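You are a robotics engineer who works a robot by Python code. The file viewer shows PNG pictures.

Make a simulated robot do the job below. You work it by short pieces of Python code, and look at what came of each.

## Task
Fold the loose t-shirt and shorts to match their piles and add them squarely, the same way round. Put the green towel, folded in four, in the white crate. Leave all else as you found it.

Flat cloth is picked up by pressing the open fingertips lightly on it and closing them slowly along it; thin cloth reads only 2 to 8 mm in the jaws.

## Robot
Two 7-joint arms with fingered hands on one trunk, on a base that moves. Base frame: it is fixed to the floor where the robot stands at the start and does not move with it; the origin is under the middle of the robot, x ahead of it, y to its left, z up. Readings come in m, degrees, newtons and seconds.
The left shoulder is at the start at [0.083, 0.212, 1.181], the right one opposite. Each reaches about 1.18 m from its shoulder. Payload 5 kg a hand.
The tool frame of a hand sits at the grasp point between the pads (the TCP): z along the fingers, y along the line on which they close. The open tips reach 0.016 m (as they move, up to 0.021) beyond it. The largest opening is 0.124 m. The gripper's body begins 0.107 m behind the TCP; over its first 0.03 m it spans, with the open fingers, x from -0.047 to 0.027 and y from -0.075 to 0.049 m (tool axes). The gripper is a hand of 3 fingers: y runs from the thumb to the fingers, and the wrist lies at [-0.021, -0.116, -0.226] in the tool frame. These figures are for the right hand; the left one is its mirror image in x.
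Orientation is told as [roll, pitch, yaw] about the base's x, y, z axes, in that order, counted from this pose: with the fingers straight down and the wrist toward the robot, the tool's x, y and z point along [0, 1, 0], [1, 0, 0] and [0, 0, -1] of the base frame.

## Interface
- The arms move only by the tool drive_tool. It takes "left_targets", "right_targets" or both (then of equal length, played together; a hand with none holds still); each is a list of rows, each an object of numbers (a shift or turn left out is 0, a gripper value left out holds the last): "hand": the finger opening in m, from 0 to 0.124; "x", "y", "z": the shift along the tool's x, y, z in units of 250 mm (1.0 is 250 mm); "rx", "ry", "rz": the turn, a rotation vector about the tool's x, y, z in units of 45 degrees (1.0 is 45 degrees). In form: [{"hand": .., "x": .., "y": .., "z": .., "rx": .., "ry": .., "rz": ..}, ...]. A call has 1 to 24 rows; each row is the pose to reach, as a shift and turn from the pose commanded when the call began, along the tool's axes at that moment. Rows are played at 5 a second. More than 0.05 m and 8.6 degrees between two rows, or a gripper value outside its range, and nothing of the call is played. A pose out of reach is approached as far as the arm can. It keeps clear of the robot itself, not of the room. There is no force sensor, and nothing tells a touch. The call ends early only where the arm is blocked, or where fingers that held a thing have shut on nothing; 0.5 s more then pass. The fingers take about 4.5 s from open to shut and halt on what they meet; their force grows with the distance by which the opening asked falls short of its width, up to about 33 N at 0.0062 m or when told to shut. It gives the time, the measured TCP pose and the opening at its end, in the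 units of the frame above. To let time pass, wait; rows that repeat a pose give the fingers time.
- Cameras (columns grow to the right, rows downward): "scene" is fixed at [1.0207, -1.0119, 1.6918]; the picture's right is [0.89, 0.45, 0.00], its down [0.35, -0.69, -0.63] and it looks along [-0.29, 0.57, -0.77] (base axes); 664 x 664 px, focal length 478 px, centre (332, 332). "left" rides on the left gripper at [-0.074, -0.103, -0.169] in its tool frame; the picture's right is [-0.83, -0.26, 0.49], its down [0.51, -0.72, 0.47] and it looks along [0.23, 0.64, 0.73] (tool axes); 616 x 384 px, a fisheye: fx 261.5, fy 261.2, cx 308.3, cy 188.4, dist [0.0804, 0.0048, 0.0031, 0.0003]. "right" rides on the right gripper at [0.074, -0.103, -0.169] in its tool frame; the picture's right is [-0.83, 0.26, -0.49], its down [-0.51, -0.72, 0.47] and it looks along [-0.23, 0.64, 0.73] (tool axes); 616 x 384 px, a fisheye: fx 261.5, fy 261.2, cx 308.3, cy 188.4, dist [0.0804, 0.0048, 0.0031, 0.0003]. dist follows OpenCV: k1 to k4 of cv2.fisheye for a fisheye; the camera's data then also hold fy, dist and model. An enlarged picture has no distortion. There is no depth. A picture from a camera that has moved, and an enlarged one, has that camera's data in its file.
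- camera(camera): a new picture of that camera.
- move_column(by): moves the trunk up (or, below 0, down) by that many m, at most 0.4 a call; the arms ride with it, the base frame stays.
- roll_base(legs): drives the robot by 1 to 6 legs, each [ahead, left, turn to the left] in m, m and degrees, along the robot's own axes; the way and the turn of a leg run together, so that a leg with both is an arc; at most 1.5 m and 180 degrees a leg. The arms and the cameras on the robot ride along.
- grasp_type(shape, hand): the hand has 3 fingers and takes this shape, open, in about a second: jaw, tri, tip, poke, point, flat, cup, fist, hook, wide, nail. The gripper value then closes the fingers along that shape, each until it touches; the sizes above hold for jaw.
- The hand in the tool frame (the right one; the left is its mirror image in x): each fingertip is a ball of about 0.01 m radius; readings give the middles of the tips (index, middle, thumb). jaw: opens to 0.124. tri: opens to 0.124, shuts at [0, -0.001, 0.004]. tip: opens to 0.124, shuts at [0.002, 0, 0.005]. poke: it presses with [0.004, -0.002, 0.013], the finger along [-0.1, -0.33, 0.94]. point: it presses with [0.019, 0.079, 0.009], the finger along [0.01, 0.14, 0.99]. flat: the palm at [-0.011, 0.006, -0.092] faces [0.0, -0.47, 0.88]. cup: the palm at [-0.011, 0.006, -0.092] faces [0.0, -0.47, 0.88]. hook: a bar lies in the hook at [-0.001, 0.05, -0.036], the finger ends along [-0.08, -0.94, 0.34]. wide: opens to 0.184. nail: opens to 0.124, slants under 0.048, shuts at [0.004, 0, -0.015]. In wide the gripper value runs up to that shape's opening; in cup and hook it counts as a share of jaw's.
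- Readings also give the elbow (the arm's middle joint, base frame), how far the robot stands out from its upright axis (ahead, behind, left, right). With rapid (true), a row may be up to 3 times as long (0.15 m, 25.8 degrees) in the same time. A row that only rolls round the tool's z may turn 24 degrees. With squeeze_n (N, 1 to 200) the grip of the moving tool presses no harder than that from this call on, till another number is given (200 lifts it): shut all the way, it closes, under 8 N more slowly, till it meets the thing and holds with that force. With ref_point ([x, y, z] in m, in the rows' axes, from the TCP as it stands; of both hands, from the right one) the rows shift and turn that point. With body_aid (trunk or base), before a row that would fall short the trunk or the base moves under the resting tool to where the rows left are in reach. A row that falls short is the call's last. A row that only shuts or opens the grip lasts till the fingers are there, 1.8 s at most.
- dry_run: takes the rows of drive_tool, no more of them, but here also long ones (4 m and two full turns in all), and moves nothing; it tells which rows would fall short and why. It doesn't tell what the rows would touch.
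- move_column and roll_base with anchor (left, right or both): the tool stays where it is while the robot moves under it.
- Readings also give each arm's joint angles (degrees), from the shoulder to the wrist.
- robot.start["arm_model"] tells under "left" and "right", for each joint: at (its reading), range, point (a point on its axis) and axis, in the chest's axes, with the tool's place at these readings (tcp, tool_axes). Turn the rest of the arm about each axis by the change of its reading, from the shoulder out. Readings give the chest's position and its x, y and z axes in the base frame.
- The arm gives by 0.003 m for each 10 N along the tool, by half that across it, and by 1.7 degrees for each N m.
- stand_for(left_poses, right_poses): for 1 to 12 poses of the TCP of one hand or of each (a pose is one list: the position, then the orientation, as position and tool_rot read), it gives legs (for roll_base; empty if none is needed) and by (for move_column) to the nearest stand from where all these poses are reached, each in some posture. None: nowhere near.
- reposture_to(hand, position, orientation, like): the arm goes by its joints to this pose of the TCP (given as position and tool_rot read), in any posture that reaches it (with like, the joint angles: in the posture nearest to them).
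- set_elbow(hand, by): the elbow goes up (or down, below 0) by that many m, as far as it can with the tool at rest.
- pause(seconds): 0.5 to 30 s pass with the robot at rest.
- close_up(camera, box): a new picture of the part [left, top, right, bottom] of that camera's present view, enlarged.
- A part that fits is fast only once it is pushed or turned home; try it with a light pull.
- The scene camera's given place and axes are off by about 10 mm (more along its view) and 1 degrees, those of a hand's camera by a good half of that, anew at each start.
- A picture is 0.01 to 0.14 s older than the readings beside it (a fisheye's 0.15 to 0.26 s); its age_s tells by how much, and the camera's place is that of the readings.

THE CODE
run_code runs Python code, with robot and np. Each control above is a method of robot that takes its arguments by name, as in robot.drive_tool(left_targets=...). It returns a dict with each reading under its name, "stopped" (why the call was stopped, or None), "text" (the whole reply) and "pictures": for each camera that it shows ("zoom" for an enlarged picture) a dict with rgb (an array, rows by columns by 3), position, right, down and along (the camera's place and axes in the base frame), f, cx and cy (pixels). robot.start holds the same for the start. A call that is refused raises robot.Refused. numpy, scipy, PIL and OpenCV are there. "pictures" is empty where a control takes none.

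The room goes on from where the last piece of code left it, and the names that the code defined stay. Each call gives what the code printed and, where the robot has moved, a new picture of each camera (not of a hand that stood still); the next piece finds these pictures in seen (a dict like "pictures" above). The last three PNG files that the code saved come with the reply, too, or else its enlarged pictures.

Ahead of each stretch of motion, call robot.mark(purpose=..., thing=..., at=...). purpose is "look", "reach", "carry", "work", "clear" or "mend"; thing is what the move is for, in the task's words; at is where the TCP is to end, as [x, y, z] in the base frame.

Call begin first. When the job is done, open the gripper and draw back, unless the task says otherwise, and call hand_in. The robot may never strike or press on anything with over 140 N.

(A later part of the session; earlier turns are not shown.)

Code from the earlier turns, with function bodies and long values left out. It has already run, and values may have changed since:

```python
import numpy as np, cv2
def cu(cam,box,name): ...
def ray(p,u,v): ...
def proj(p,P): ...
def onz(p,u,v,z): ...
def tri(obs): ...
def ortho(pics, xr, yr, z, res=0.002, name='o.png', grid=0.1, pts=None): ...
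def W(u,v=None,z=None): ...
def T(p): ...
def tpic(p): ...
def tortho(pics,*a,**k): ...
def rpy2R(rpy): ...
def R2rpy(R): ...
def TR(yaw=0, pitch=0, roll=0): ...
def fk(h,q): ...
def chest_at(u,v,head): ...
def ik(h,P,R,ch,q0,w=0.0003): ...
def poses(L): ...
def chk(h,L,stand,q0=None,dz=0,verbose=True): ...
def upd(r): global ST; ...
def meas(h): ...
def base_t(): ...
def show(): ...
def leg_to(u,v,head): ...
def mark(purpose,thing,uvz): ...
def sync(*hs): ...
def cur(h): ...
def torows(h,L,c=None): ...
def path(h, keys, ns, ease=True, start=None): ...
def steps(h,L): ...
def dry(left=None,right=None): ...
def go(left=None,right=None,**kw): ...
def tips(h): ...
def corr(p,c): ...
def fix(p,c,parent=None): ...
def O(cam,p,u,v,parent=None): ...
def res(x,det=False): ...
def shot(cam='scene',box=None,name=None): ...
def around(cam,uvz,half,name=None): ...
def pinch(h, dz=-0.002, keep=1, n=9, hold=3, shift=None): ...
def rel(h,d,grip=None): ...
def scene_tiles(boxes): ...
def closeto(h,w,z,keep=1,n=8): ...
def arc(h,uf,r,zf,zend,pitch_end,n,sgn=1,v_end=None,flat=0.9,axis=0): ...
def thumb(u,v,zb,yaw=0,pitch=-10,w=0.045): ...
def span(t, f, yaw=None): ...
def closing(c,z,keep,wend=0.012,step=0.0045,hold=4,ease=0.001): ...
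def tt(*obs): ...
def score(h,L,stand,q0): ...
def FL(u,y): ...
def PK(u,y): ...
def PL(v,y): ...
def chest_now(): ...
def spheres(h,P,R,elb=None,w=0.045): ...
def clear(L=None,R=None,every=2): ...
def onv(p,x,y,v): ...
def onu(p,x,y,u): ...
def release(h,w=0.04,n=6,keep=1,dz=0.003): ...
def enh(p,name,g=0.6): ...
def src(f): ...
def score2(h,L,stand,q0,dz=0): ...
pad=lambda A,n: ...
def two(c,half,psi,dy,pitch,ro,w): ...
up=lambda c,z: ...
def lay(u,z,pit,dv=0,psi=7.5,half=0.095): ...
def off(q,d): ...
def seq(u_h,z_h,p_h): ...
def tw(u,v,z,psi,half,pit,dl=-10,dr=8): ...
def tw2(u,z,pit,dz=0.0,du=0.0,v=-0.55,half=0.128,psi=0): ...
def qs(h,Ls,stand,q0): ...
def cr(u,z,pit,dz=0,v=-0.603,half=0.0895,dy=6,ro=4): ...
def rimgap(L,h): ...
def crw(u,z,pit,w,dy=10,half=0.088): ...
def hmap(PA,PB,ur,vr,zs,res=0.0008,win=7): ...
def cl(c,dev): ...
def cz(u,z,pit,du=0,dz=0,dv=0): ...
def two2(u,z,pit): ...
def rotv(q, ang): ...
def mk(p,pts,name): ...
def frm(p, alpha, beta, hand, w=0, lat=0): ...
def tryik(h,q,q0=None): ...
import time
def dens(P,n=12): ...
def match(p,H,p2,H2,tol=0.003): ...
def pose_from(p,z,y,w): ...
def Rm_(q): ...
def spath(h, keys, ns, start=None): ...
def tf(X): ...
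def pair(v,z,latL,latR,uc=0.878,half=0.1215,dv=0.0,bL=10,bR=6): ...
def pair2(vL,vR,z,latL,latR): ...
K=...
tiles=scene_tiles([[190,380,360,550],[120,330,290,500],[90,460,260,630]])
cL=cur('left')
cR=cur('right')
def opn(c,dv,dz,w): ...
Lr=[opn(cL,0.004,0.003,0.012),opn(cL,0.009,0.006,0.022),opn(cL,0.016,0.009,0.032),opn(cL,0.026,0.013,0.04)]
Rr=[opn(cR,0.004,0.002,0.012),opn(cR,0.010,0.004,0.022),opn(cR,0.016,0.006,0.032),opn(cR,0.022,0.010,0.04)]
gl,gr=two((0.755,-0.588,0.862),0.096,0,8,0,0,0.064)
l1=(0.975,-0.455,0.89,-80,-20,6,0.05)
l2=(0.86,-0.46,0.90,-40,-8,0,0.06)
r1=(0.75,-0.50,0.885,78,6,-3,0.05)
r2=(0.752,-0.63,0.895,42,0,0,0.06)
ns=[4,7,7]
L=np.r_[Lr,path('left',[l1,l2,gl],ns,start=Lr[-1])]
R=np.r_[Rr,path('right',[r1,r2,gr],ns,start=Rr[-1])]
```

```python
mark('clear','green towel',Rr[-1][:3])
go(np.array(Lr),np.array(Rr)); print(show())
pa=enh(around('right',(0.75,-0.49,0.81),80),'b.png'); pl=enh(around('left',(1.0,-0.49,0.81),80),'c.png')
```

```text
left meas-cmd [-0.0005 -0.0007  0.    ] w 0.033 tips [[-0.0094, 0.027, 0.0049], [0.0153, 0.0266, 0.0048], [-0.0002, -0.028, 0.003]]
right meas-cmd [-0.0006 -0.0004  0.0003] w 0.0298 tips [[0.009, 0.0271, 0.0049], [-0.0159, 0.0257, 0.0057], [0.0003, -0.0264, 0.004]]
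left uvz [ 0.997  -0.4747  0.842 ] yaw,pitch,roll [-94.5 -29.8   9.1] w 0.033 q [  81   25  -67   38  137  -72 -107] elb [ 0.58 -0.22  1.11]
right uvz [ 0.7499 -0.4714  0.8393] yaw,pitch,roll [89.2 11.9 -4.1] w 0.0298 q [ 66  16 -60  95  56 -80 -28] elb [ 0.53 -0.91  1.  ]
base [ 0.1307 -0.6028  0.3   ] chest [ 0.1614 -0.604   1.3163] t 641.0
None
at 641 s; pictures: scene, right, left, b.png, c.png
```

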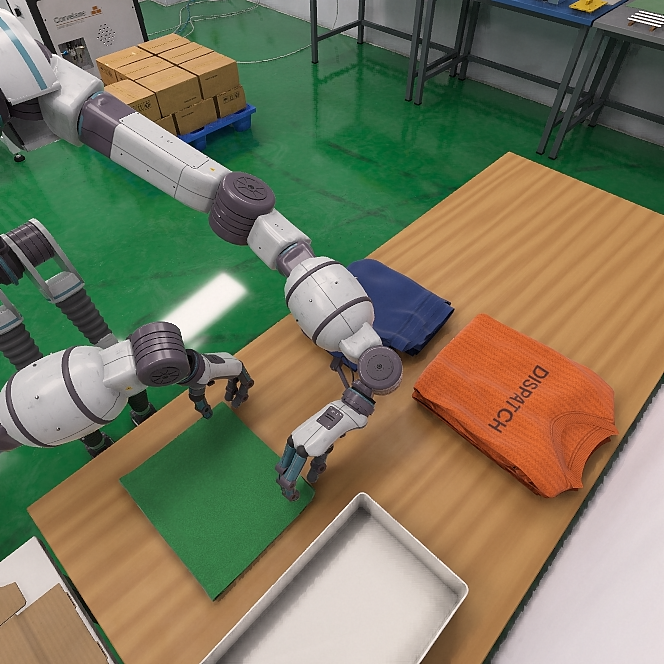

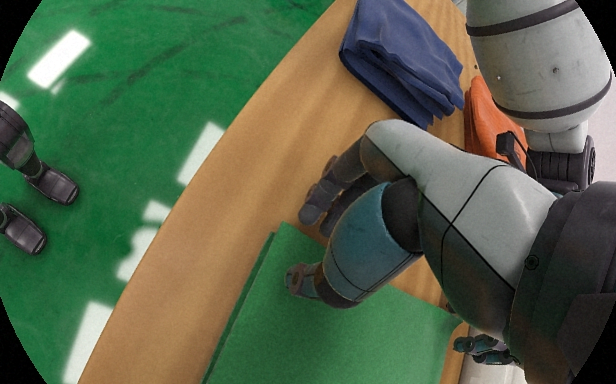

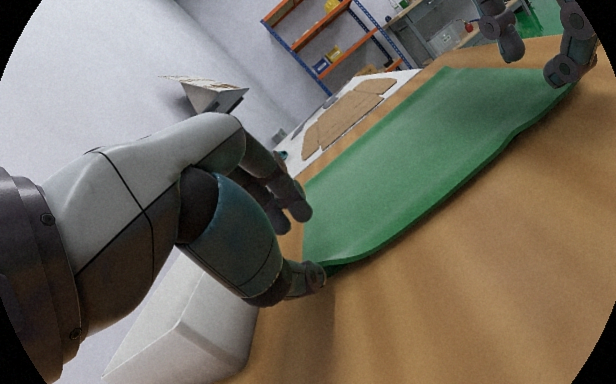

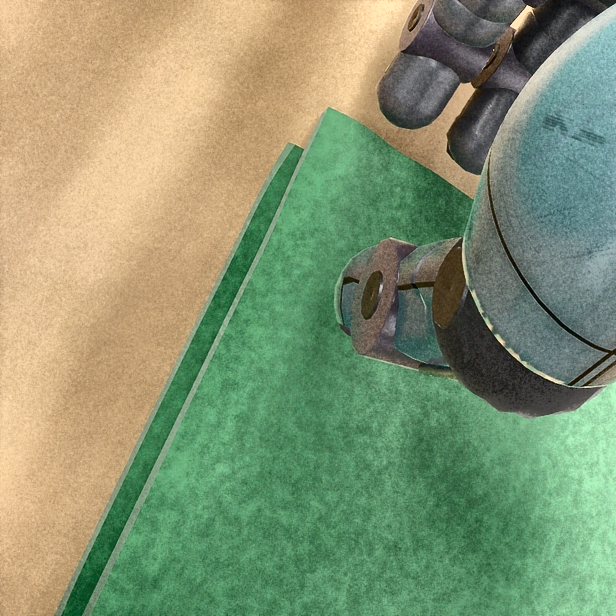

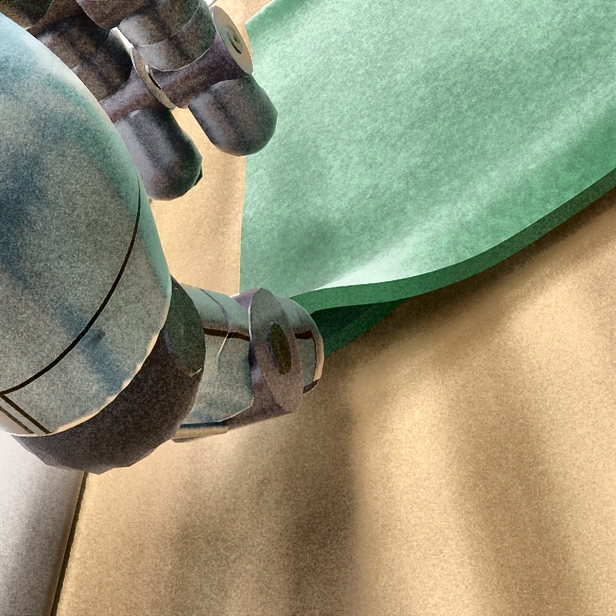

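```python
gl,gr=two((0.755,-0.583,0.862),0.0935,0,11,0,0,0.064)
l0=(0.997,-0.445,0.845,-92,-28,8,0.045)
l1=(0.96,-0.435,0.895,-75,-18,5,0.05); l2=(0.86,-0.455,0.90,-40,-8,0,0.06)
r0=(0.75,-0.473,0.87,85,9,-4,0.045); r1=(0.75,-0.53,0.892,70,4,-2,0.05); r2=(0.752,-0.635,0.895,40,0,0,0.06)
ns=[3,4,6,7]
L=path('left',[l0,l1,l2,gl],ns); R=path('right',[r0,r1,r2,gr],ns)
print(steps('left',L),steps('right',R)); clear(L,R,1)
mark('reach','green towel',gr[:3])
go(L,R); print(show())
pa=shot('right'); pl=shot('left')
tiles=scene_tiles([[190,380,360,550],[120,330,290,500],[90,460,260,630]])
tortho(tiles,(0.68,1.10),(-0.82,-0.38),0.806,0.0007,'o.png',0.05)
tortho([pa],(0.68,0.86),(-0.76,-0.42),0.806,0.0005,'b.png',0.02)
tortho([pl],(0.68,0.86),(-0.76,-0.42),0.806,0.0005,'c.png',0.02)
```

```text
(np.float64(0.02220301775931788), np.float64(6.345075785406502)) (np.float64(0.020381656594614543), np.float64(5.47932839228634))
gap (np.float64(0.037), 19, 8, 8) max u (np.float64(1.058), 'left', 0, 7) lowest body (np.float64(0.847), 'left', 0, 4)
left meas-cmd [-0.0002 -0.0004  0.0006] w 0.0622 tips [[-0.0096, 0.0409, 0.0046], [0.0162, 0.0407, 0.0053], [-0.0008, -0.0416, 0.003]]
right meas-cmd [-0.0001 -0.0003  0.0001] w 0.0628 tips [[0.0096, 0.0415, 0.0053], [-0.0154, 0.0409, 0.0054], [0.0006, -0.0429, 0.0045]]
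left uvz [ 0.7548 -0.4899  0.8626] yaw,pitch,roll [-11.   -0.2  -0.1] w 0.0622 q [ 87  50 -93 121  31 -65  72] elb [ 0.48 -0.04  1.18]
right uvz [ 0.7549 -0.6768  0.8621] yaw,pitch,roll [10.8  0.   0.1] w 0.0628 q [ 44  31 -40 120  18 -85  39] elb [ 0.38 -1.04  0.94]
base [ 0.1307 -0.6028  0.3   ] chest [ 0.1612 -0.6036  1.3163] t 645.8
None
at 646 s; pictures: scene, right, left, o.png, b.png, c.png
```

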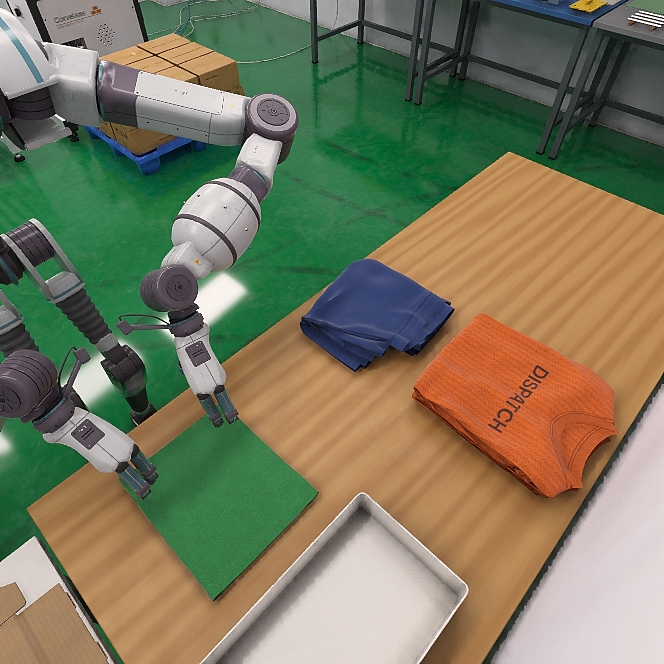

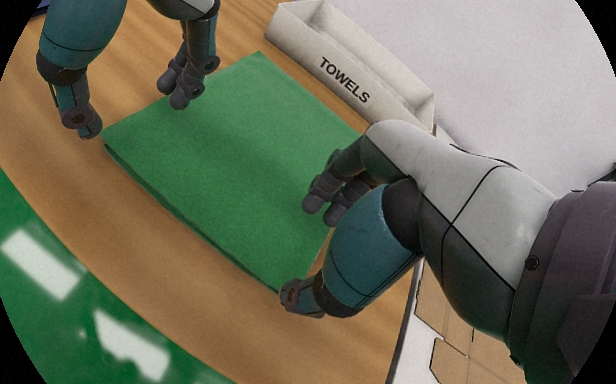

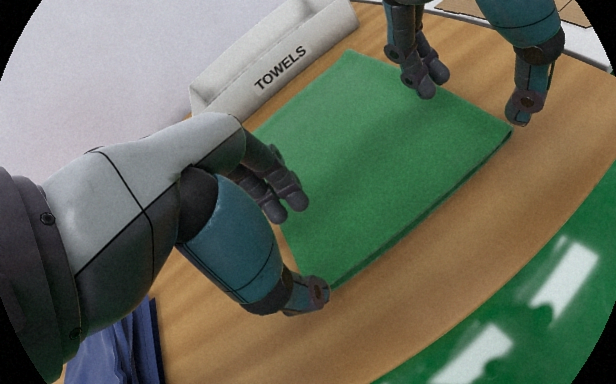

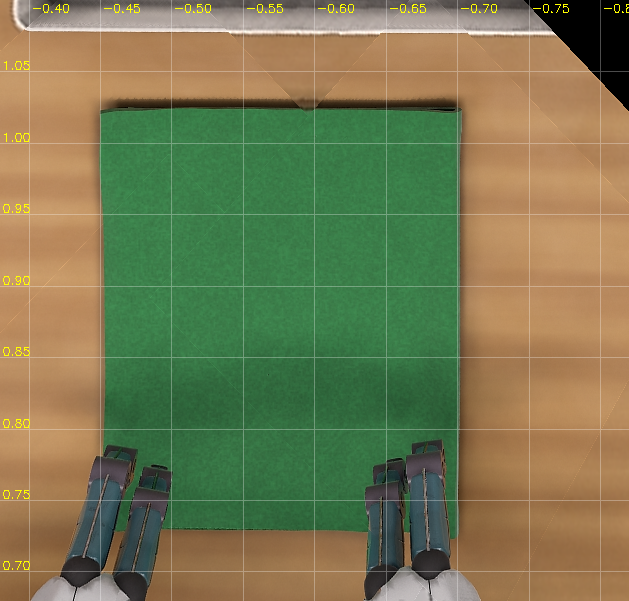

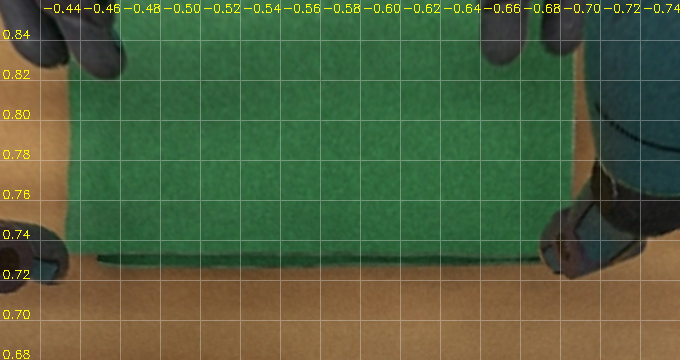

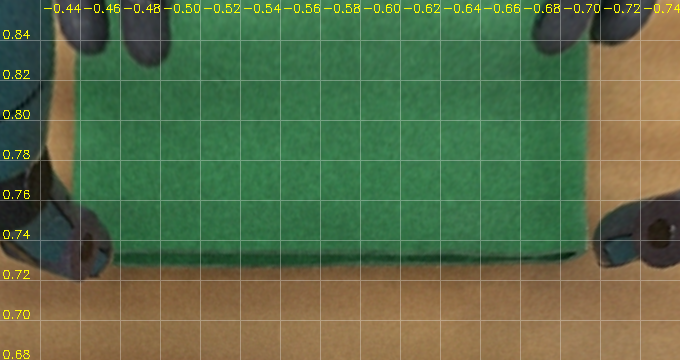

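```python
gl=np.array((0.7545,-0.485,0.8142,-11,-1.5,0,0.064)); gr=np.array((0.7545,-0.680,0.8142,11,-1.5,0,0.064))
L=path('left',[gl],[5]); R=path('right',[gr],[5])
L=np.r_[L,closing(gl,0.8142,+1)]; R=np.r_[R,closing(gr,0.8142,+1)]
print(len(L),L[-1].round(3),R[-1].round(3)); clear(L,R,1)
mark('reach','green towel',gr[:3])
go(L,R,squeeze_n=14); print(show())
pa=enh(around('right',cur('right')[:3],70),'b.png'); pl=enh(around('left',cur('left')[:3],70),'c.png')
```

```text
22 [  0.783  -0.491   0.815 -11.     -1.5     0.      0.   ] [ 0.783 -0.674  0.815 11.    -1.5    0.     0.   ]
gap (np.float64(0.036), 17, 8, 8) max u (np.float64(0.862), 'right', 21, 2) lowest body (np.float64(0.853), 'left', 4, 4)
left meas-cmd [-0.0013 -0.0012  0.0028] w 0.0139 tips [[-0.0084, 0.0136, 0.0042], [0.0163, 0.0146, 0.0025], [-0.0024, -0.0122, 0.0021]]
right meas-cmd [-0.0007  0.0001  0.0026] w 0.0141 tips [[0.0078, 0.0131, 0.0041], [-0.016, 0.0136, 0.0034], [0.0016, -0.0109, 0.0023]]
left uvz [ 0.7817 -0.4918  0.818 ] yaw,pitch,roll [-11.2  -1.8  -0. ] w 0.0139 q [ 84  48 -94 114  26 -60  73] elb [ 0.49 -0.06  1.16]
right uvz [ 0.7822 -0.6744  0.8178] yaw,pitch,roll [10.8 -1.6 -0. ] w 0.0141 q [ 43  30 -41 114  16 -78  38] elb [ 0.38 -1.03  0.93]
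base [ 0.1307 -0.6028  0.3   ] chest [ 0.1603 -0.604   1.316 ] t 650.9
None
at 651 s; pictures: scene, right, left, b.png, c.png
```

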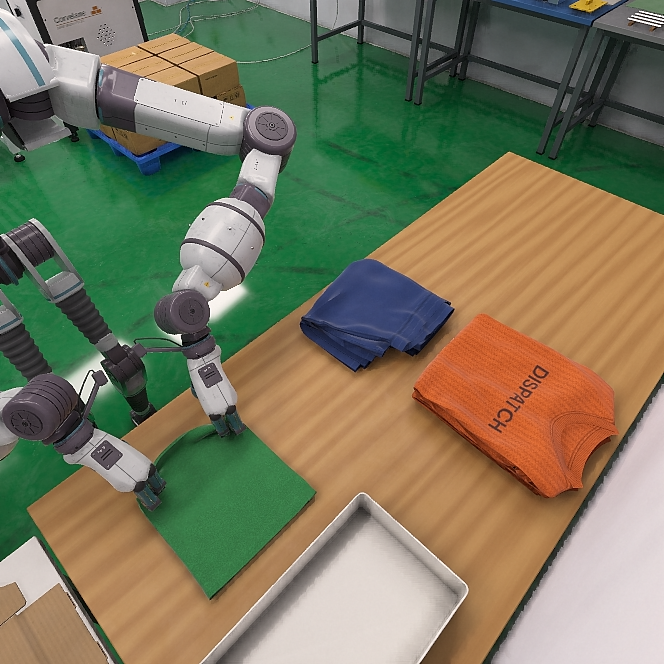

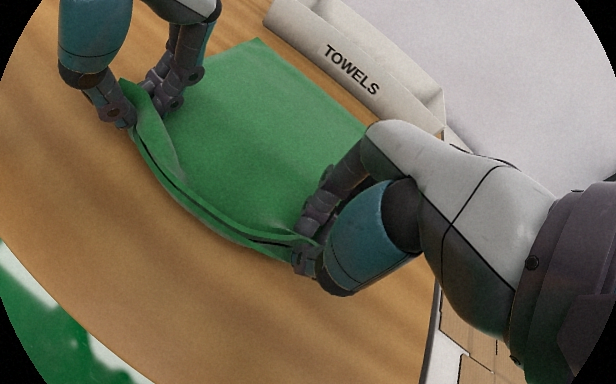

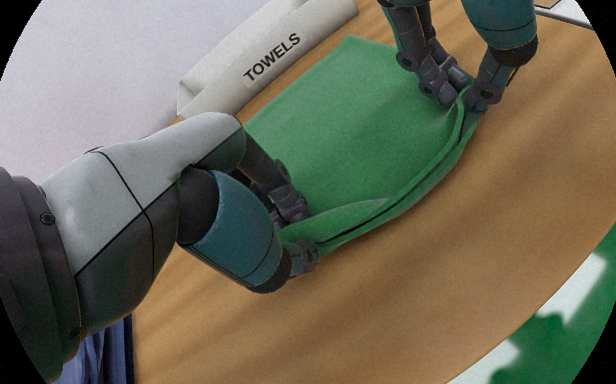

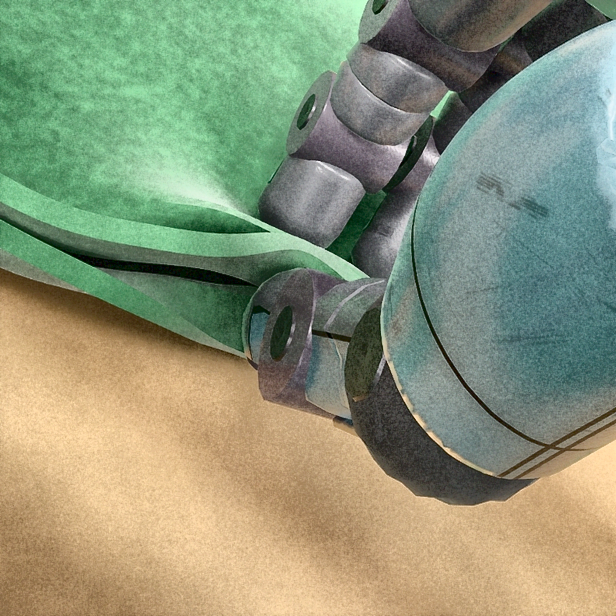

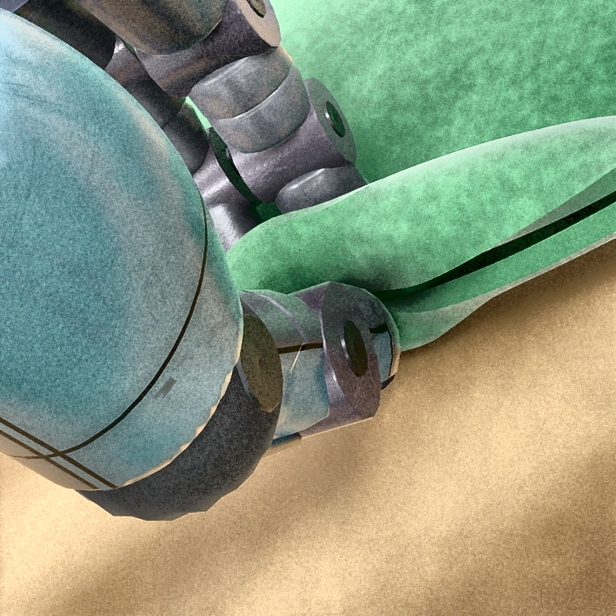

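```python
def crp(u,z,pit,v=-0.5825,half=0.0925,dy=11,w=0):
    return (u,v+half,z,-dy,pit,0,w),(u,v-half,z,dy,pit,0,w)
K=[crp(0.80,0.89,-6),crp(0.90,1.17,-28)]
ns=[5,10]
L=path('left',[k[0] for k in K],ns); R=path('right',[k[1] for k in K],ns); print(steps('left',L)); clear(L,R)
mark('carry','green towel',K[-1][1][:3])
go(L,R); print(show())
time.sleep(2.0)
pa=enh(shot('right'),'b.png'); pl=enh(shot('left'),'c.png'); pb=enh(around('scene',(0.90,-0.58,1.05),100),'a.png')
```

```text
(np.float64(0.04032147727896256), np.float64(3.0240958904109565))
gap (np.float64(0.036), 0, 8, 8) max u (np.float64(0.96), 'right', 14, 2) lowest body (np.float64(0.858), 'left', 0, 4)
left meas-cmd [-0.0007 -0.0009  0.    ] w 0.0115 tips [[-0.0091, 0.0134, 0.0051], [0.0154, 0.0127, 0.0033], [-0.0025, -0.0099, 0.002]]
right meas-cmd [-0.0004  0.0003  0.0001] w 0.0105 tips [[0.0077, 0.0143, 0.0038], [-0.0149, 0.013, 0.0045], [0.0017, -0.0099, 0.0025]]
left uvz [ 0.8993 -0.4909  1.17  ] yaw,pitch,roll [-10.8 -27.8  -0.1] w 0.0115 q [103  52 -81 120  30 -63  69] elb [ 0.5  -0.04  1.28]
right uvz [ 0.8996 -0.6747  1.1701] yaw,pitch,roll [ 11.1 -27.8  -0. ] w 0.0105 q [ 66  27 -32 120  18 -83  35] elb [ 0.51 -1.01  1.03]
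base [ 0.1307 -0.6028  0.3   ] chest [ 0.162  -0.6035  1.3152] t 654.4
None
at 657 s; pictures: scene, right, left, b.png, c.png, a.png
```

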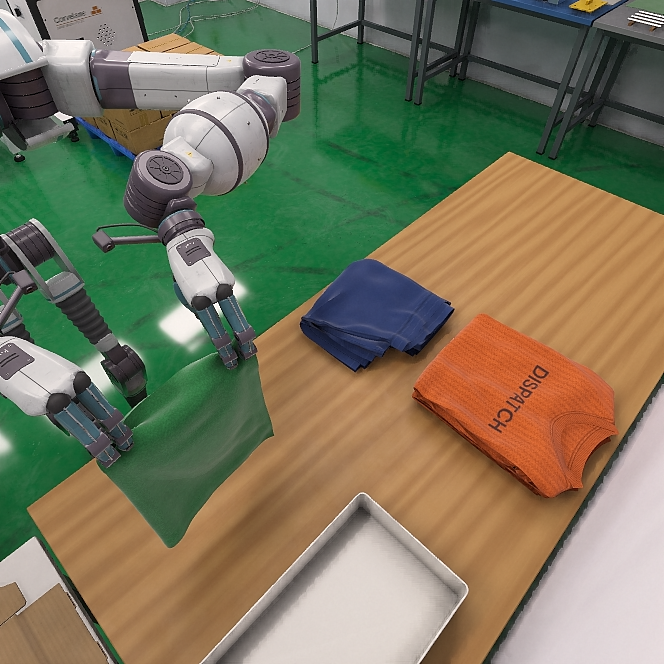

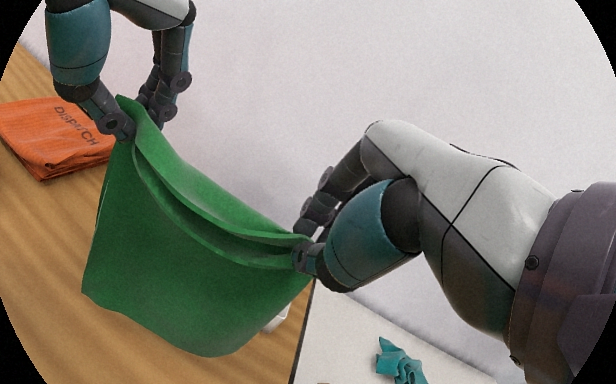

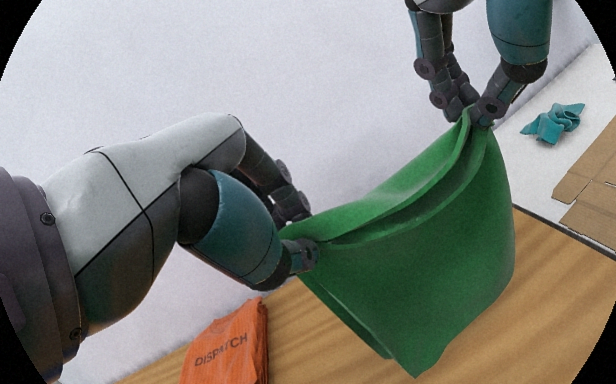

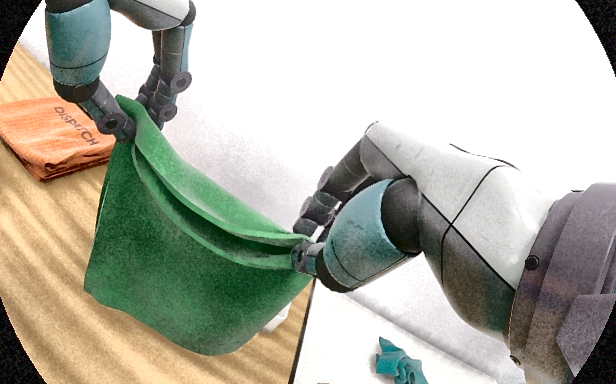

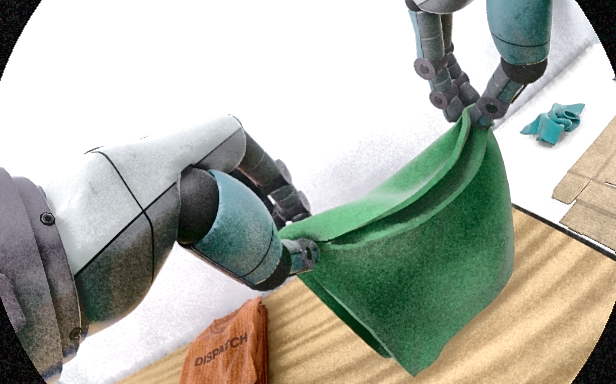

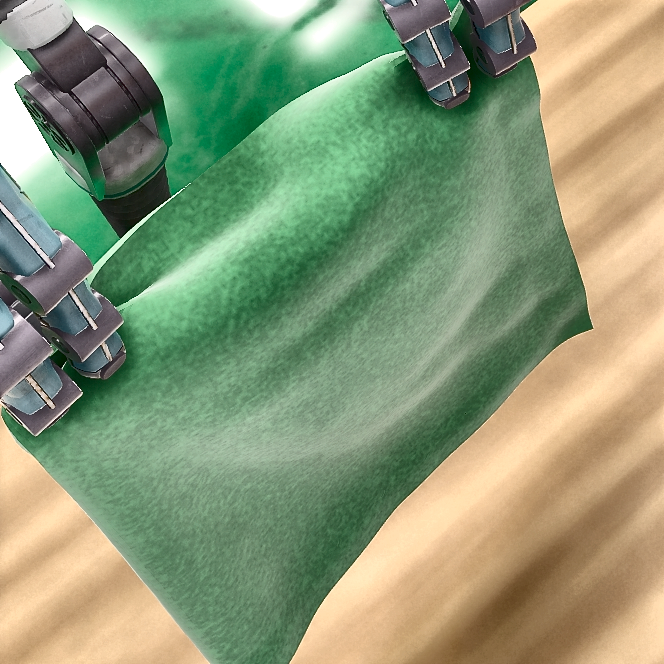

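```python
ps=shot('scene'); pr_=shot('right'); pl_=shot('left')
print('near layer left corner',tt((pl_,415,377),(pr_,84,290)))
print('far layer left corner',tt((pl_,387,358),(ps,273,434)))
print('roll end',tt((ps,171,547),(pr_,274,316)),tt((ps,171,547),(pl_,512,280)))
match(pr_,[(110,310),(150,330),(185,349),(212,355),(240,347)],pl_,[(415,377),(432,366),(445,348),(465,322),(490,303),(508,288),(514,270)],0.004)
print('piles / crate check'); 
tiles=scene_tiles([[200,480,340,620],[340,480,480,620]])
tortho(tiles,(1.06,1.40),(-0.82,-0.38),0.875,0.0007,'o.png',0.02)
```

```text
near layer left corner (array([ 0.8798, -0.4885,  0.9204]), [0.0016, 0.0016])
far layer left corner (array([ 0.9223, -0.4645,  0.9255]), [0.0026, 0.0026])
roll end (array([ 0.9792, -0.7079,  1.    ]), [0.0111, 0.0111]) (array([ 0.9327, -0.6934,  0.875 ]), [0.0065, 0.0065])
(110, 310) [([0.972, -0.477, 0.729], 421, 372), ([0.96, -0.485, 0.755], 423, 371), ([0.939, -0.498, 0.8], 427, 368), ([0.929, -0.504, 0.82], 429, 367), ([0.894, -0.527, 0.9], 438, 357), ([0.795, -0.589, 1.116], 508, 288)]
(150, 330) [([0.972, -0.571, 0.777], 455, 335), ([0.846, -0.604, 1.025], 494, 299), ([0.83, -0.608, 1.055], 505, 289)]
(185, 349) [([1.258, -0.654, 0.26], 462, 325), ([1.002, -0.646, 0.741], 480, 310), ([0.926, -0.644, 0.881], 494, 299), ([0.875, -0.642, 0.98], 509, 283), ([0.872, -0.642, 0.987], 510, 281)]
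(212, 355) [([0.911, -0.677, 0.936], 514, 270)]
(240, 347) 0.0194
piles / crate check
at 658 s; pictures: o.png
```

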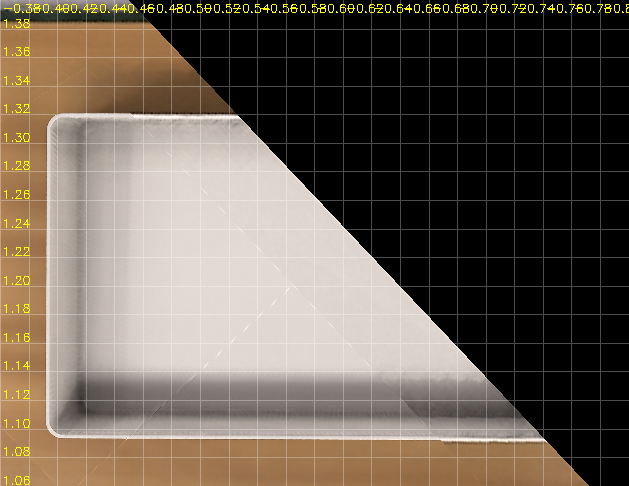

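```python
mark('carry','green towel',(1.11,-0.675,1.17))
r=upd(robot.roll_base(legs=[leg_to(0.34,-0.612,0)])); sync(); print(r.get('stopped')); print(show())
K=[crp(1.262,1.150,-22,v=-0.598,half=0.096,dy=9),crp(1.268,1.085,-20,v=-0.598,half=0.096,dy=9),crp(1.30,1.07,-20,v=-0.598,half=0.096,dy=9)]
L=path('left',[k[0] for k in K],[9,4,3]); R=path('right',[k[1] for k in K],[9,4,3]); print(steps('left',L)); clear(L,R); dry(L,R)
```

```text
None
left uvz [ 1.1081 -0.5056  1.1704] yaw,pitch,roll [-11.2 -27.9  -0.1] w 0.0115 q [103  52 -81 120  30 -63  69] elb [ 0.71 -0.05  1.27]
right uvz [ 1.1072 -0.6898  1.1706] yaw,pitch,roll [ 10.7 -27.9   0. ] w 0.0067 q [ 66  27 -32 120  18 -83  35] elb [ 0.72 -1.03  1.03]
base [ 0.335  -0.6134  0.    ] chest [ 0.3698 -0.6136  1.3156] t 659.8
None
(np.float64(0.025037703964858528), np.float64(0.9444713709757327))
gap (np.float64(0.05), 12, 8, 8) max u (np.float64(1.367), 'right', 15, 2) lowest body (np.float64(0.957), 'right', 0, 14)
every row is in reach
left fingertips at the last pose, as now bent (base frame): [[1.109, -0.871, 1.07], [1.118, -0.848, 1.07], [1.091, -0.854, 1.065]]
right fingertips at the last pose, as now bent (base frame): [[1.059, -1.034, 1.07], [1.054, -1.058, 1.07], [1.036, -1.037, 1.064]]
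at 660 s; pictures: scene, right, left
```

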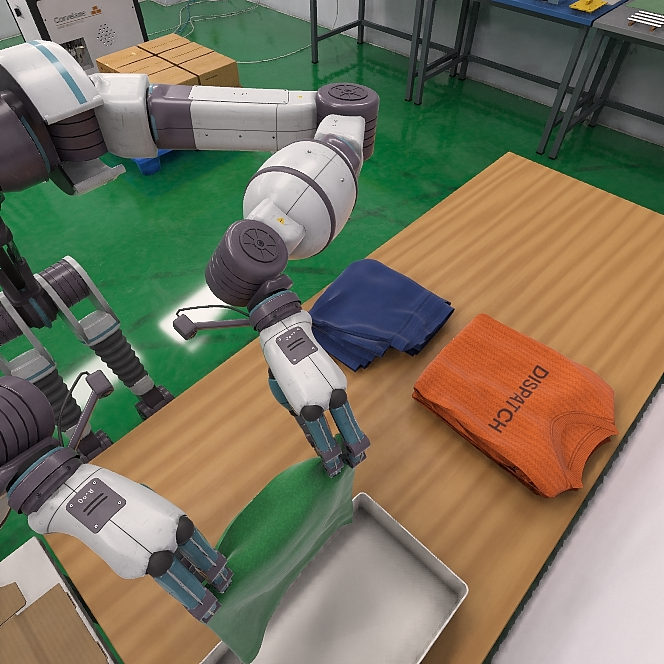

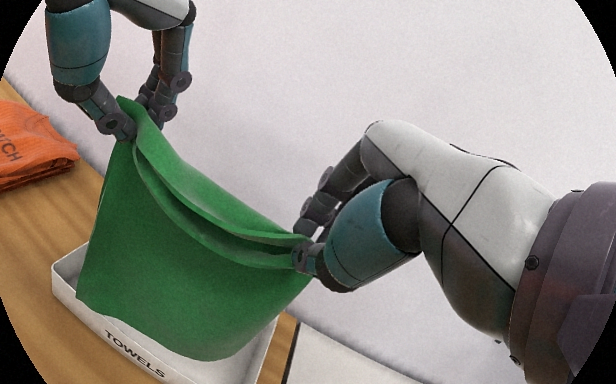

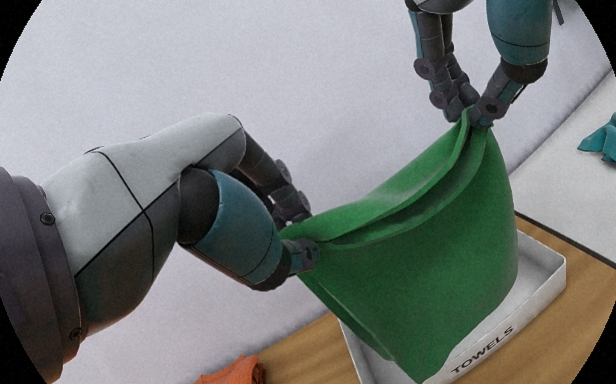

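```python
K=[crp(1.235,1.155,-23,v=-0.598,half=0.096,dy=9),crp(1.272,1.088,-18,v=-0.598,half=0.096,dy=9)]
L=path('left',[k[0] for k in K],[8,6]); R=path('right',[k[1] for k in K],[8,6])
mark('carry','green towel',K[-1][1][:3])
go(L,R); print(show())
time.sleep(2.0)
pa=enh(shot('right',[40,180,340,384]),'b.png'); pl=enh(shot('left',[280,150,580,384]),'c.png'); pb=enh(shot('scene',[260,470,470,664]),'a.png')
```

```text
left meas-cmd [ 0.0011 -0.0008  0.    ] w 0.0071 tips [[-0.0091, 0.0134, 0.0051], [0.0145, 0.012, 0.0038], [-0.001, -0.0098, 0.0025]]
right meas-cmd [0.0003 0.0016 0.0002] w 0.0067 tips [[0.0085, 0.0129, 0.0054], [-0.0161, 0.011, 0.0042], [0.0021, -0.0104, 0.0013]]
left uvz [ 1.2731 -0.5028  1.088 ] yaw,pitch,roll [ -9.2 -18.3   0. ] w 0.0071 q [103  38 -84  88  41 -52  56] elb [ 0.79 -0.14  1.26]
right uvz [ 1.2723 -0.6924  1.0882] yaw,pitch,roll [  9.2 -18.3   0.1] w 0.0067 q [ 74  20 -36  88  22 -71  26] elb [ 0.78 -0.97  1.06]
base [ 0.3351 -0.6133  0.    ] chest [ 0.3708 -0.6135  1.3145] t 663.5
None
at 665 s; pictures: scene, right, left, b.png, c.png, a.png
```

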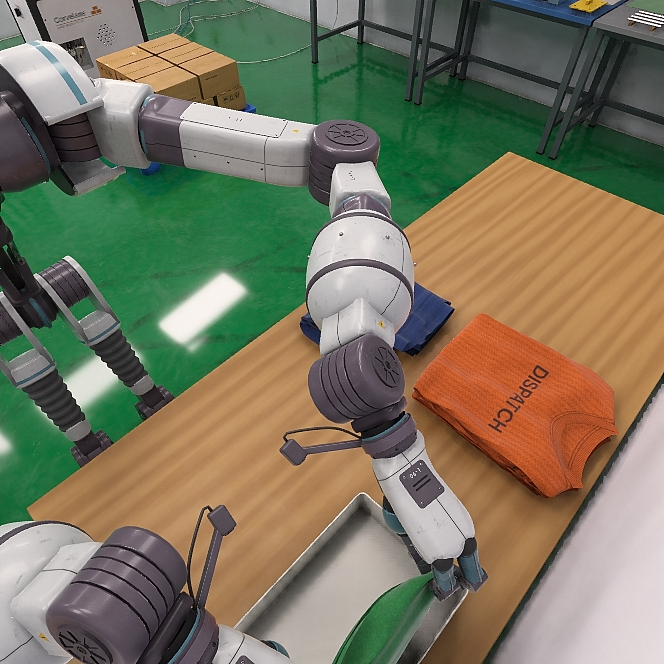

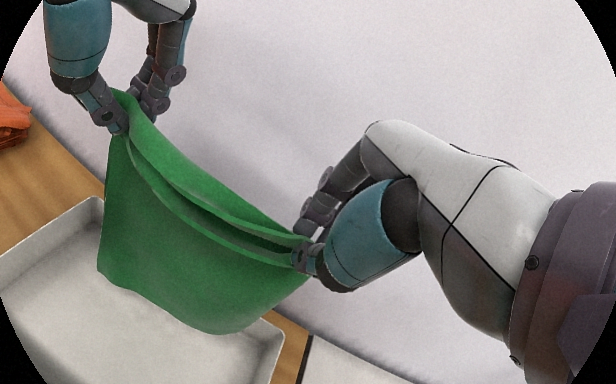

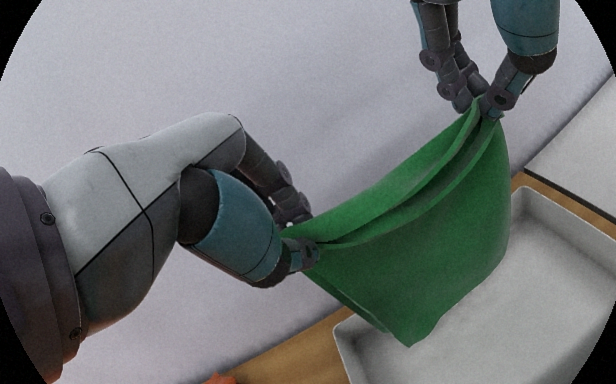

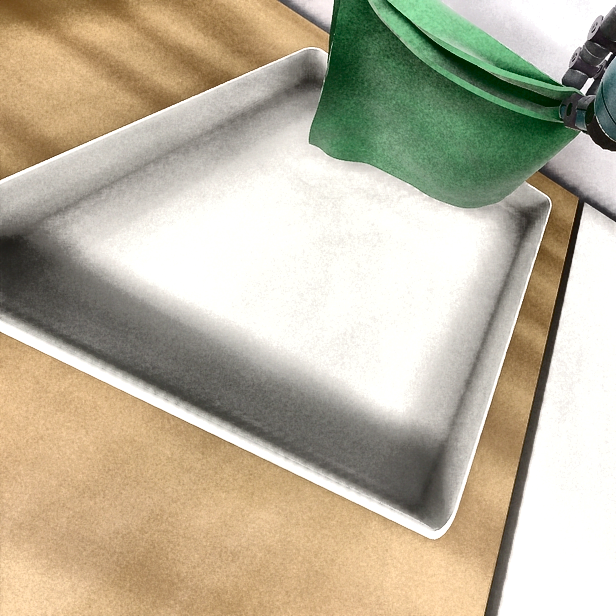

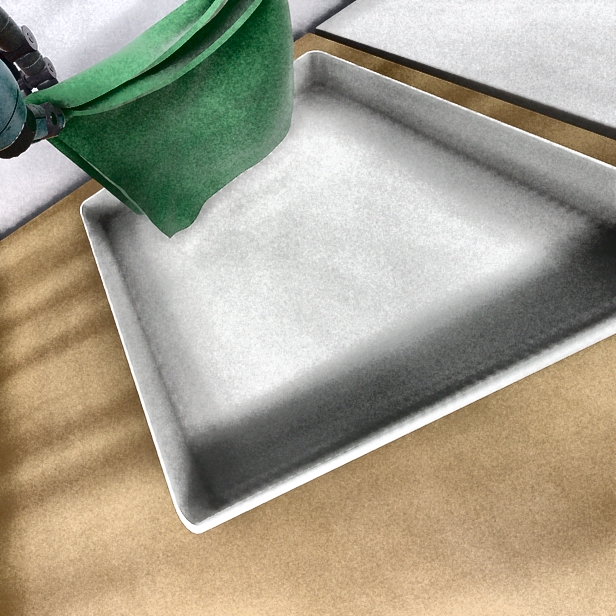

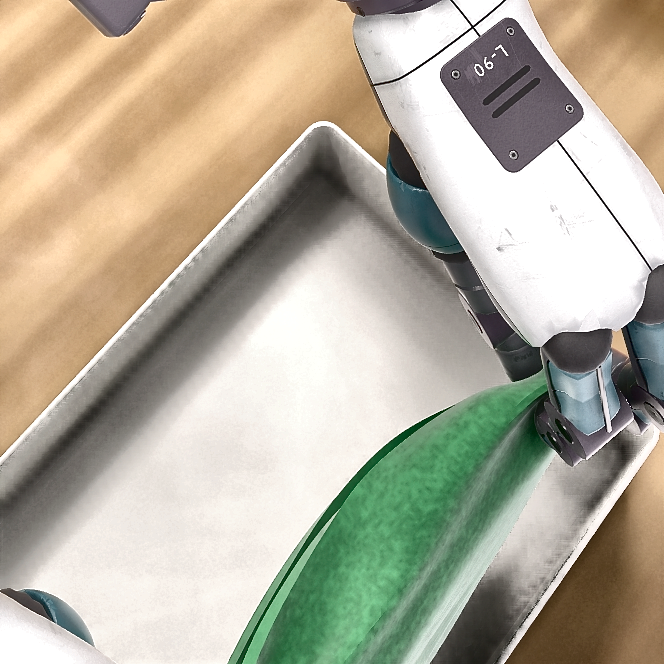

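```python
print('near-left hem corner',tt((pa,311,141),(pl,171,237)))
print('rim far-left',tt((pa,318,47),(pl,81,207)),'far-right',tt((pa,551,199),(pl,311,51)))
match(pa,[(335,158),(370,164),(410,182),(445,201),(475,208),(500,203)],pl,[(171,237),(192,224),(203,203),(230,181),(260,162),(283,140),(292,120)],0.004)
for z in (0.84,): print('far layer corner',T(onz(pl,141,214,z)).round(3))
```

```text
near-left hem corner (array([ 1.2519, -0.5055,  0.8429]), [0.0017, 0.0017])
rim far-left (array([ 1.3327, -0.4155,  0.8599]), [0.0023, 0.0023]) far-right (array([ 1.3238, -0.7775,  0.8798]), [0.0008, 0.0008])
(335, 158) [([1.329, -0.477, 0.637], 171, 237), ([1.315, -0.487, 0.672], 173, 235), ([1.25, -0.538, 0.847], 193, 221), ([1.221, -0.563, 0.937], 206, 200), ([1.212, -0.569, 0.959], 213, 194), ([1.205, -0.575, 0.978], 219, 189), ([1.199, -0.58, 0.995], 226, 183), ([1.178, -0.595, 1.046], 260, 162), ([1.174, -0.598, 1.058], 268, 153), ([1.172, -0.6, 1.065], 274, 148), ([1.17, -0.602, 1.071], 280, 142)]
(370, 164) [([1.229, -0.586, 0.932], 226, 183), ([1.224, -0.589, 0.944], 230, 181), ([1.215, -0.593, 0.965], 237, 176), ([1.198, -0.601, 1.006], 256, 164), ([1.186, -0.608, 1.038], 274, 148)]
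(410, 182) [([1.302, -0.61, 0.764], 230, 181), ([1.269, -0.616, 0.843], 241, 173), ([1.253, -0.619, 0.881], 248, 169), ([1.246, -0.62, 0.897], 252, 166), ([1.204, -0.628, 1.002], 284, 137)]
(445, 201) [([1.489, -0.686, 0.33], 237, 176), ([1.408, -0.677, 0.52], 245, 171), ([1.379, -0.674, 0.587], 248, 169), ([1.356, -0.672, 0.642], 252, 166), ([1.249, -0.66, 0.899], 283, 140), ([1.245, -0.66, 0.909], 284, 137)]
(475, 208) [([1.284, -0.699, 0.842], 289, 125), ([1.279, -0.697, 0.855], 290, 122)]
(500, 203) 0.0093
far layer corner [ 1.29  -0.486  0.84 ]
at 665 s; pictures: none, as the robot has not moved
```

```python
kw=dict(v=-0.598,half=0.096,dy=9)
K=[crp(1.305,1.068,-20,**kw),crp(1.285,1.046,-18,**kw),crp(1.21,1.012,-16,**kw),crp(1.15,0.972,-15,**kw),crp(1.122,0.912,-14,**kw)]
ns=[5,3,5,4,5]
L=path('left',[k[0] for k in K],ns); R=path('right',[k[1] for k in K],ns); print(steps('left',L),rimgap(L,'left'),rimgap(R,'right')); clear(L,R,1); dry(L,R)
```

```text
(np.float64(0.01972624430558105), np.float64(0.849487785657998)) 0.012 0.012
gap (np.float64(0.046), 17, 8, 8) max u (np.float64(1.372), 'right', 4, 2) lowest body (np.float64(0.884), 'right', 21, 14)
every row is in reach
left fingertips at the last pose, as now bent (base frame): [[0.939, -0.819, 0.91], [0.947, -0.797, 0.911], [0.92, -0.802, 0.908]]
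right fingertips at the last pose, as now bent (base frame): [[0.889, -0.983, 0.91], [0.883, -1.006, 0.911], [0.865, -0.985, 0.907]]
at 665 s; pictures: scene
```

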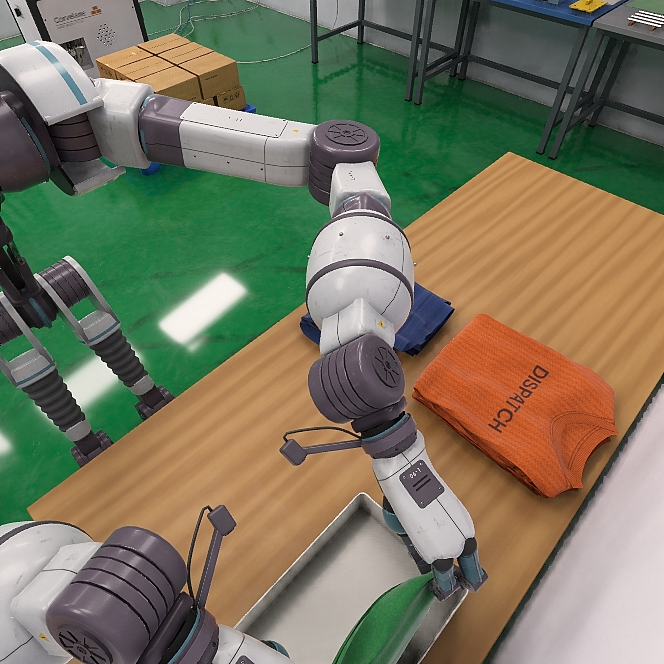

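```python
K=[crp(1.305,1.068,-20,**kw),crp(1.285,1.046,-18,**kw),crp(1.21,1.012,-16,**kw),crp(1.15,0.972,-15,**kw),crp(1.128,0.93,-14,**kw)]
ns=[5,3,5,4,4]
L=path('left',[k[0] for k in K],ns); R=path('right',[k[1] for k in K],ns)
mark('work','green towel',K[-1][1][:3])
go(L,R); print(show())
pa=enh(shot('right',[60,40,340,320]),'b.png'); pl=enh(shot('left',[280,40,560,320]),'c.png'); pb=enh(shot('scene',[260,470,470,664]),'a.png')
```

```text
left meas-cmd [ 0.0003 -0.0009 -0.0004] w 0.0067 tips [[-0.0091, 0.0134, 0.0051], [0.0145, 0.012, 0.0038], [-0.0023, -0.0103, 0.0018]]
right meas-cmd [ 0.0005  0.0012 -0.0003] w 0.0065 tips [[0.0085, 0.0129, 0.0054], [-0.0161, 0.011, 0.0042], [0.0019, -0.0109, 0.0031]]
left uvz [ 1.1283 -0.5029  0.9296] yaw,pitch,roll [ -9.  -14.3   0. ] w 0.0067 q [ 90  46 -88 106  25 -57  71] elb [ 0.73 -0.09  1.19]
right uvz [ 1.1285 -0.6928  0.9297] yaw,pitch,roll [  8.8 -14.3   0.1] w 0.0065 q [ 54  26 -38 106  15 -72  35] elb [ 0.66 -1.02  0.96]
base [ 0.3351 -0.6133  0.    ] chest [ 0.3708 -0.6135  1.315 ] t 669.9
None
at 670 s; pictures: scene, right, left, b.png, c.png, a.png
```

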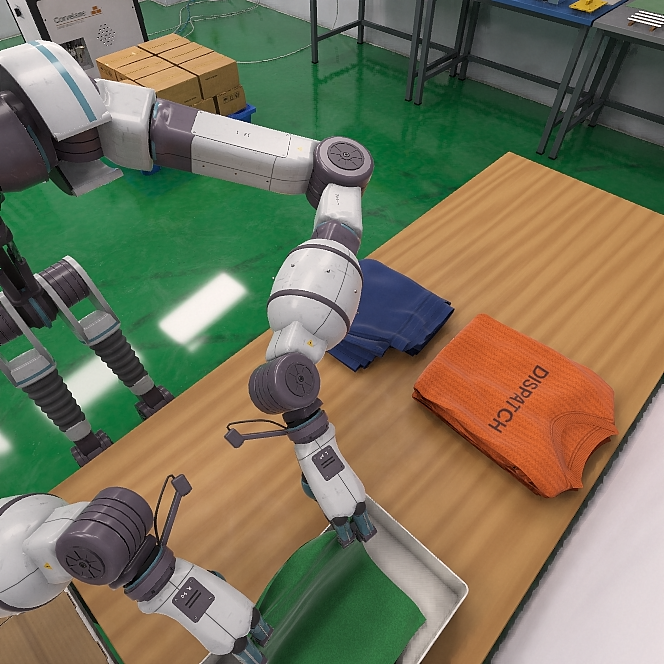

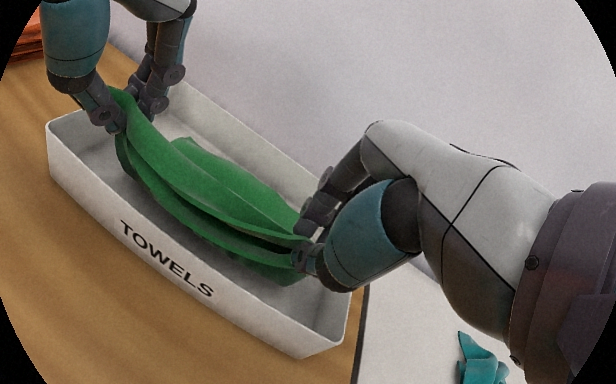

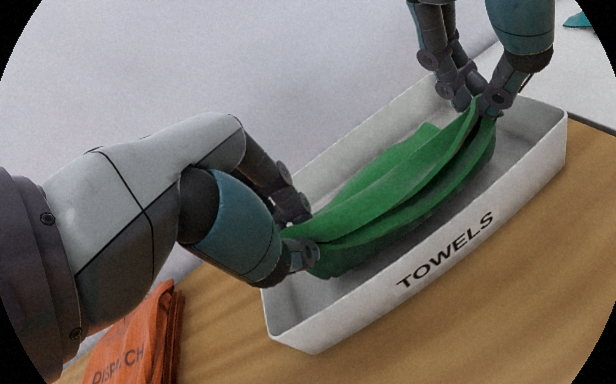

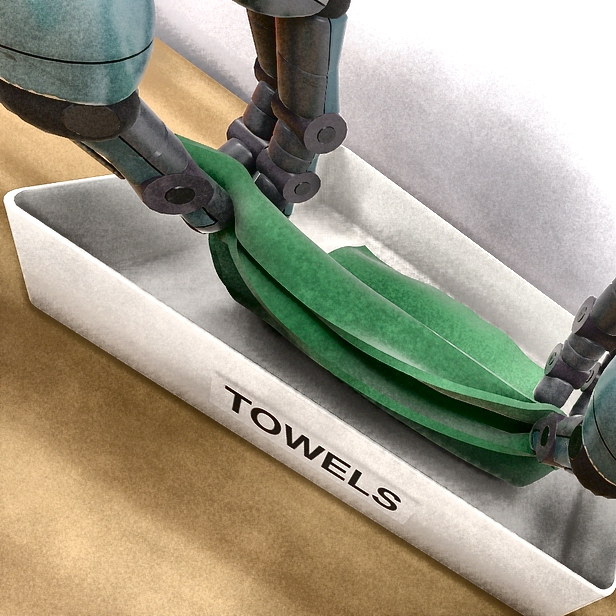

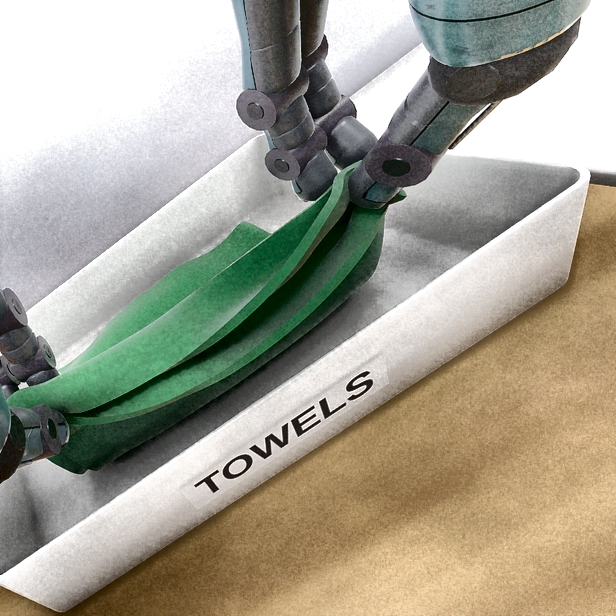

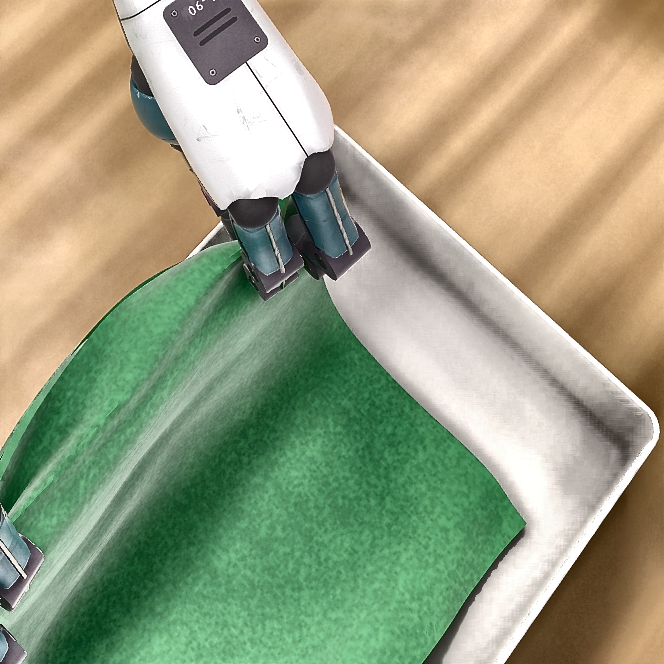

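```python
print('left corner',tt((pb,525,523),(pa,364,247)))
for z in (0.812,0.818):
    print(z,'scene',[T(onz(pb,x,y,z)).round(3)[:2] for x,y in ((525,523),(490,565),(455,615),(425,660),(470,450),(400,385))])
    print(z,'left',[T(onz(pl,x,y,z)).round(3)[:2] for x,y in ((245,222),(200,258),(150,288),(110,325),(270,233))])
    print(z,'right',[T(onz(pa,x,y,z)).round(3)[:2] for x,y in ((364,247),(400,272),(450,293),(500,332),(535,365))])
```

```text
left corner (array([ 1.2968, -0.4822,  0.8106]), [0.0014, 0.0014])
0.812 scene [array([ 1.296, -0.481]), array([ 1.294, -0.508]), array([ 1.295, -0.537]), array([ 1.295, -0.562]), array([ 1.255, -0.474]), array([ 1.209, -0.475])]
0.812 left [array([ 1.313, -0.733]), array([ 1.309, -0.677]), array([ 1.318, -0.62 ]), array([ 1.308, -0.563]), array([ 1.276, -0.732])]
0.812 right [array([ 1.295, -0.485]), array([ 1.297, -0.526]), array([ 1.317, -0.574]), array([ 1.313, -0.64 ]), array([ 1.303, -0.689])]
0.818 scene [array([ 1.296, -0.482]), array([ 1.294, -0.509]), array([ 1.295, -0.538]), array([ 1.295, -0.562]), array([ 1.256, -0.475]), array([ 1.209, -0.477])]
0.818 left [array([ 1.305, -0.729]), array([ 1.301, -0.674]), array([ 1.31 , -0.619]), array([ 1.3  , -0.563]), array([ 1.269, -0.728])]
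0.818 right [array([ 1.288, -0.488]), array([ 1.289, -0.528]), array([ 1.309, -0.575]), array([ 1.306, -0.64 ]), array([ 1.296, -0.688])]
at 670 s; pictures: none, as the robot has not moved
```

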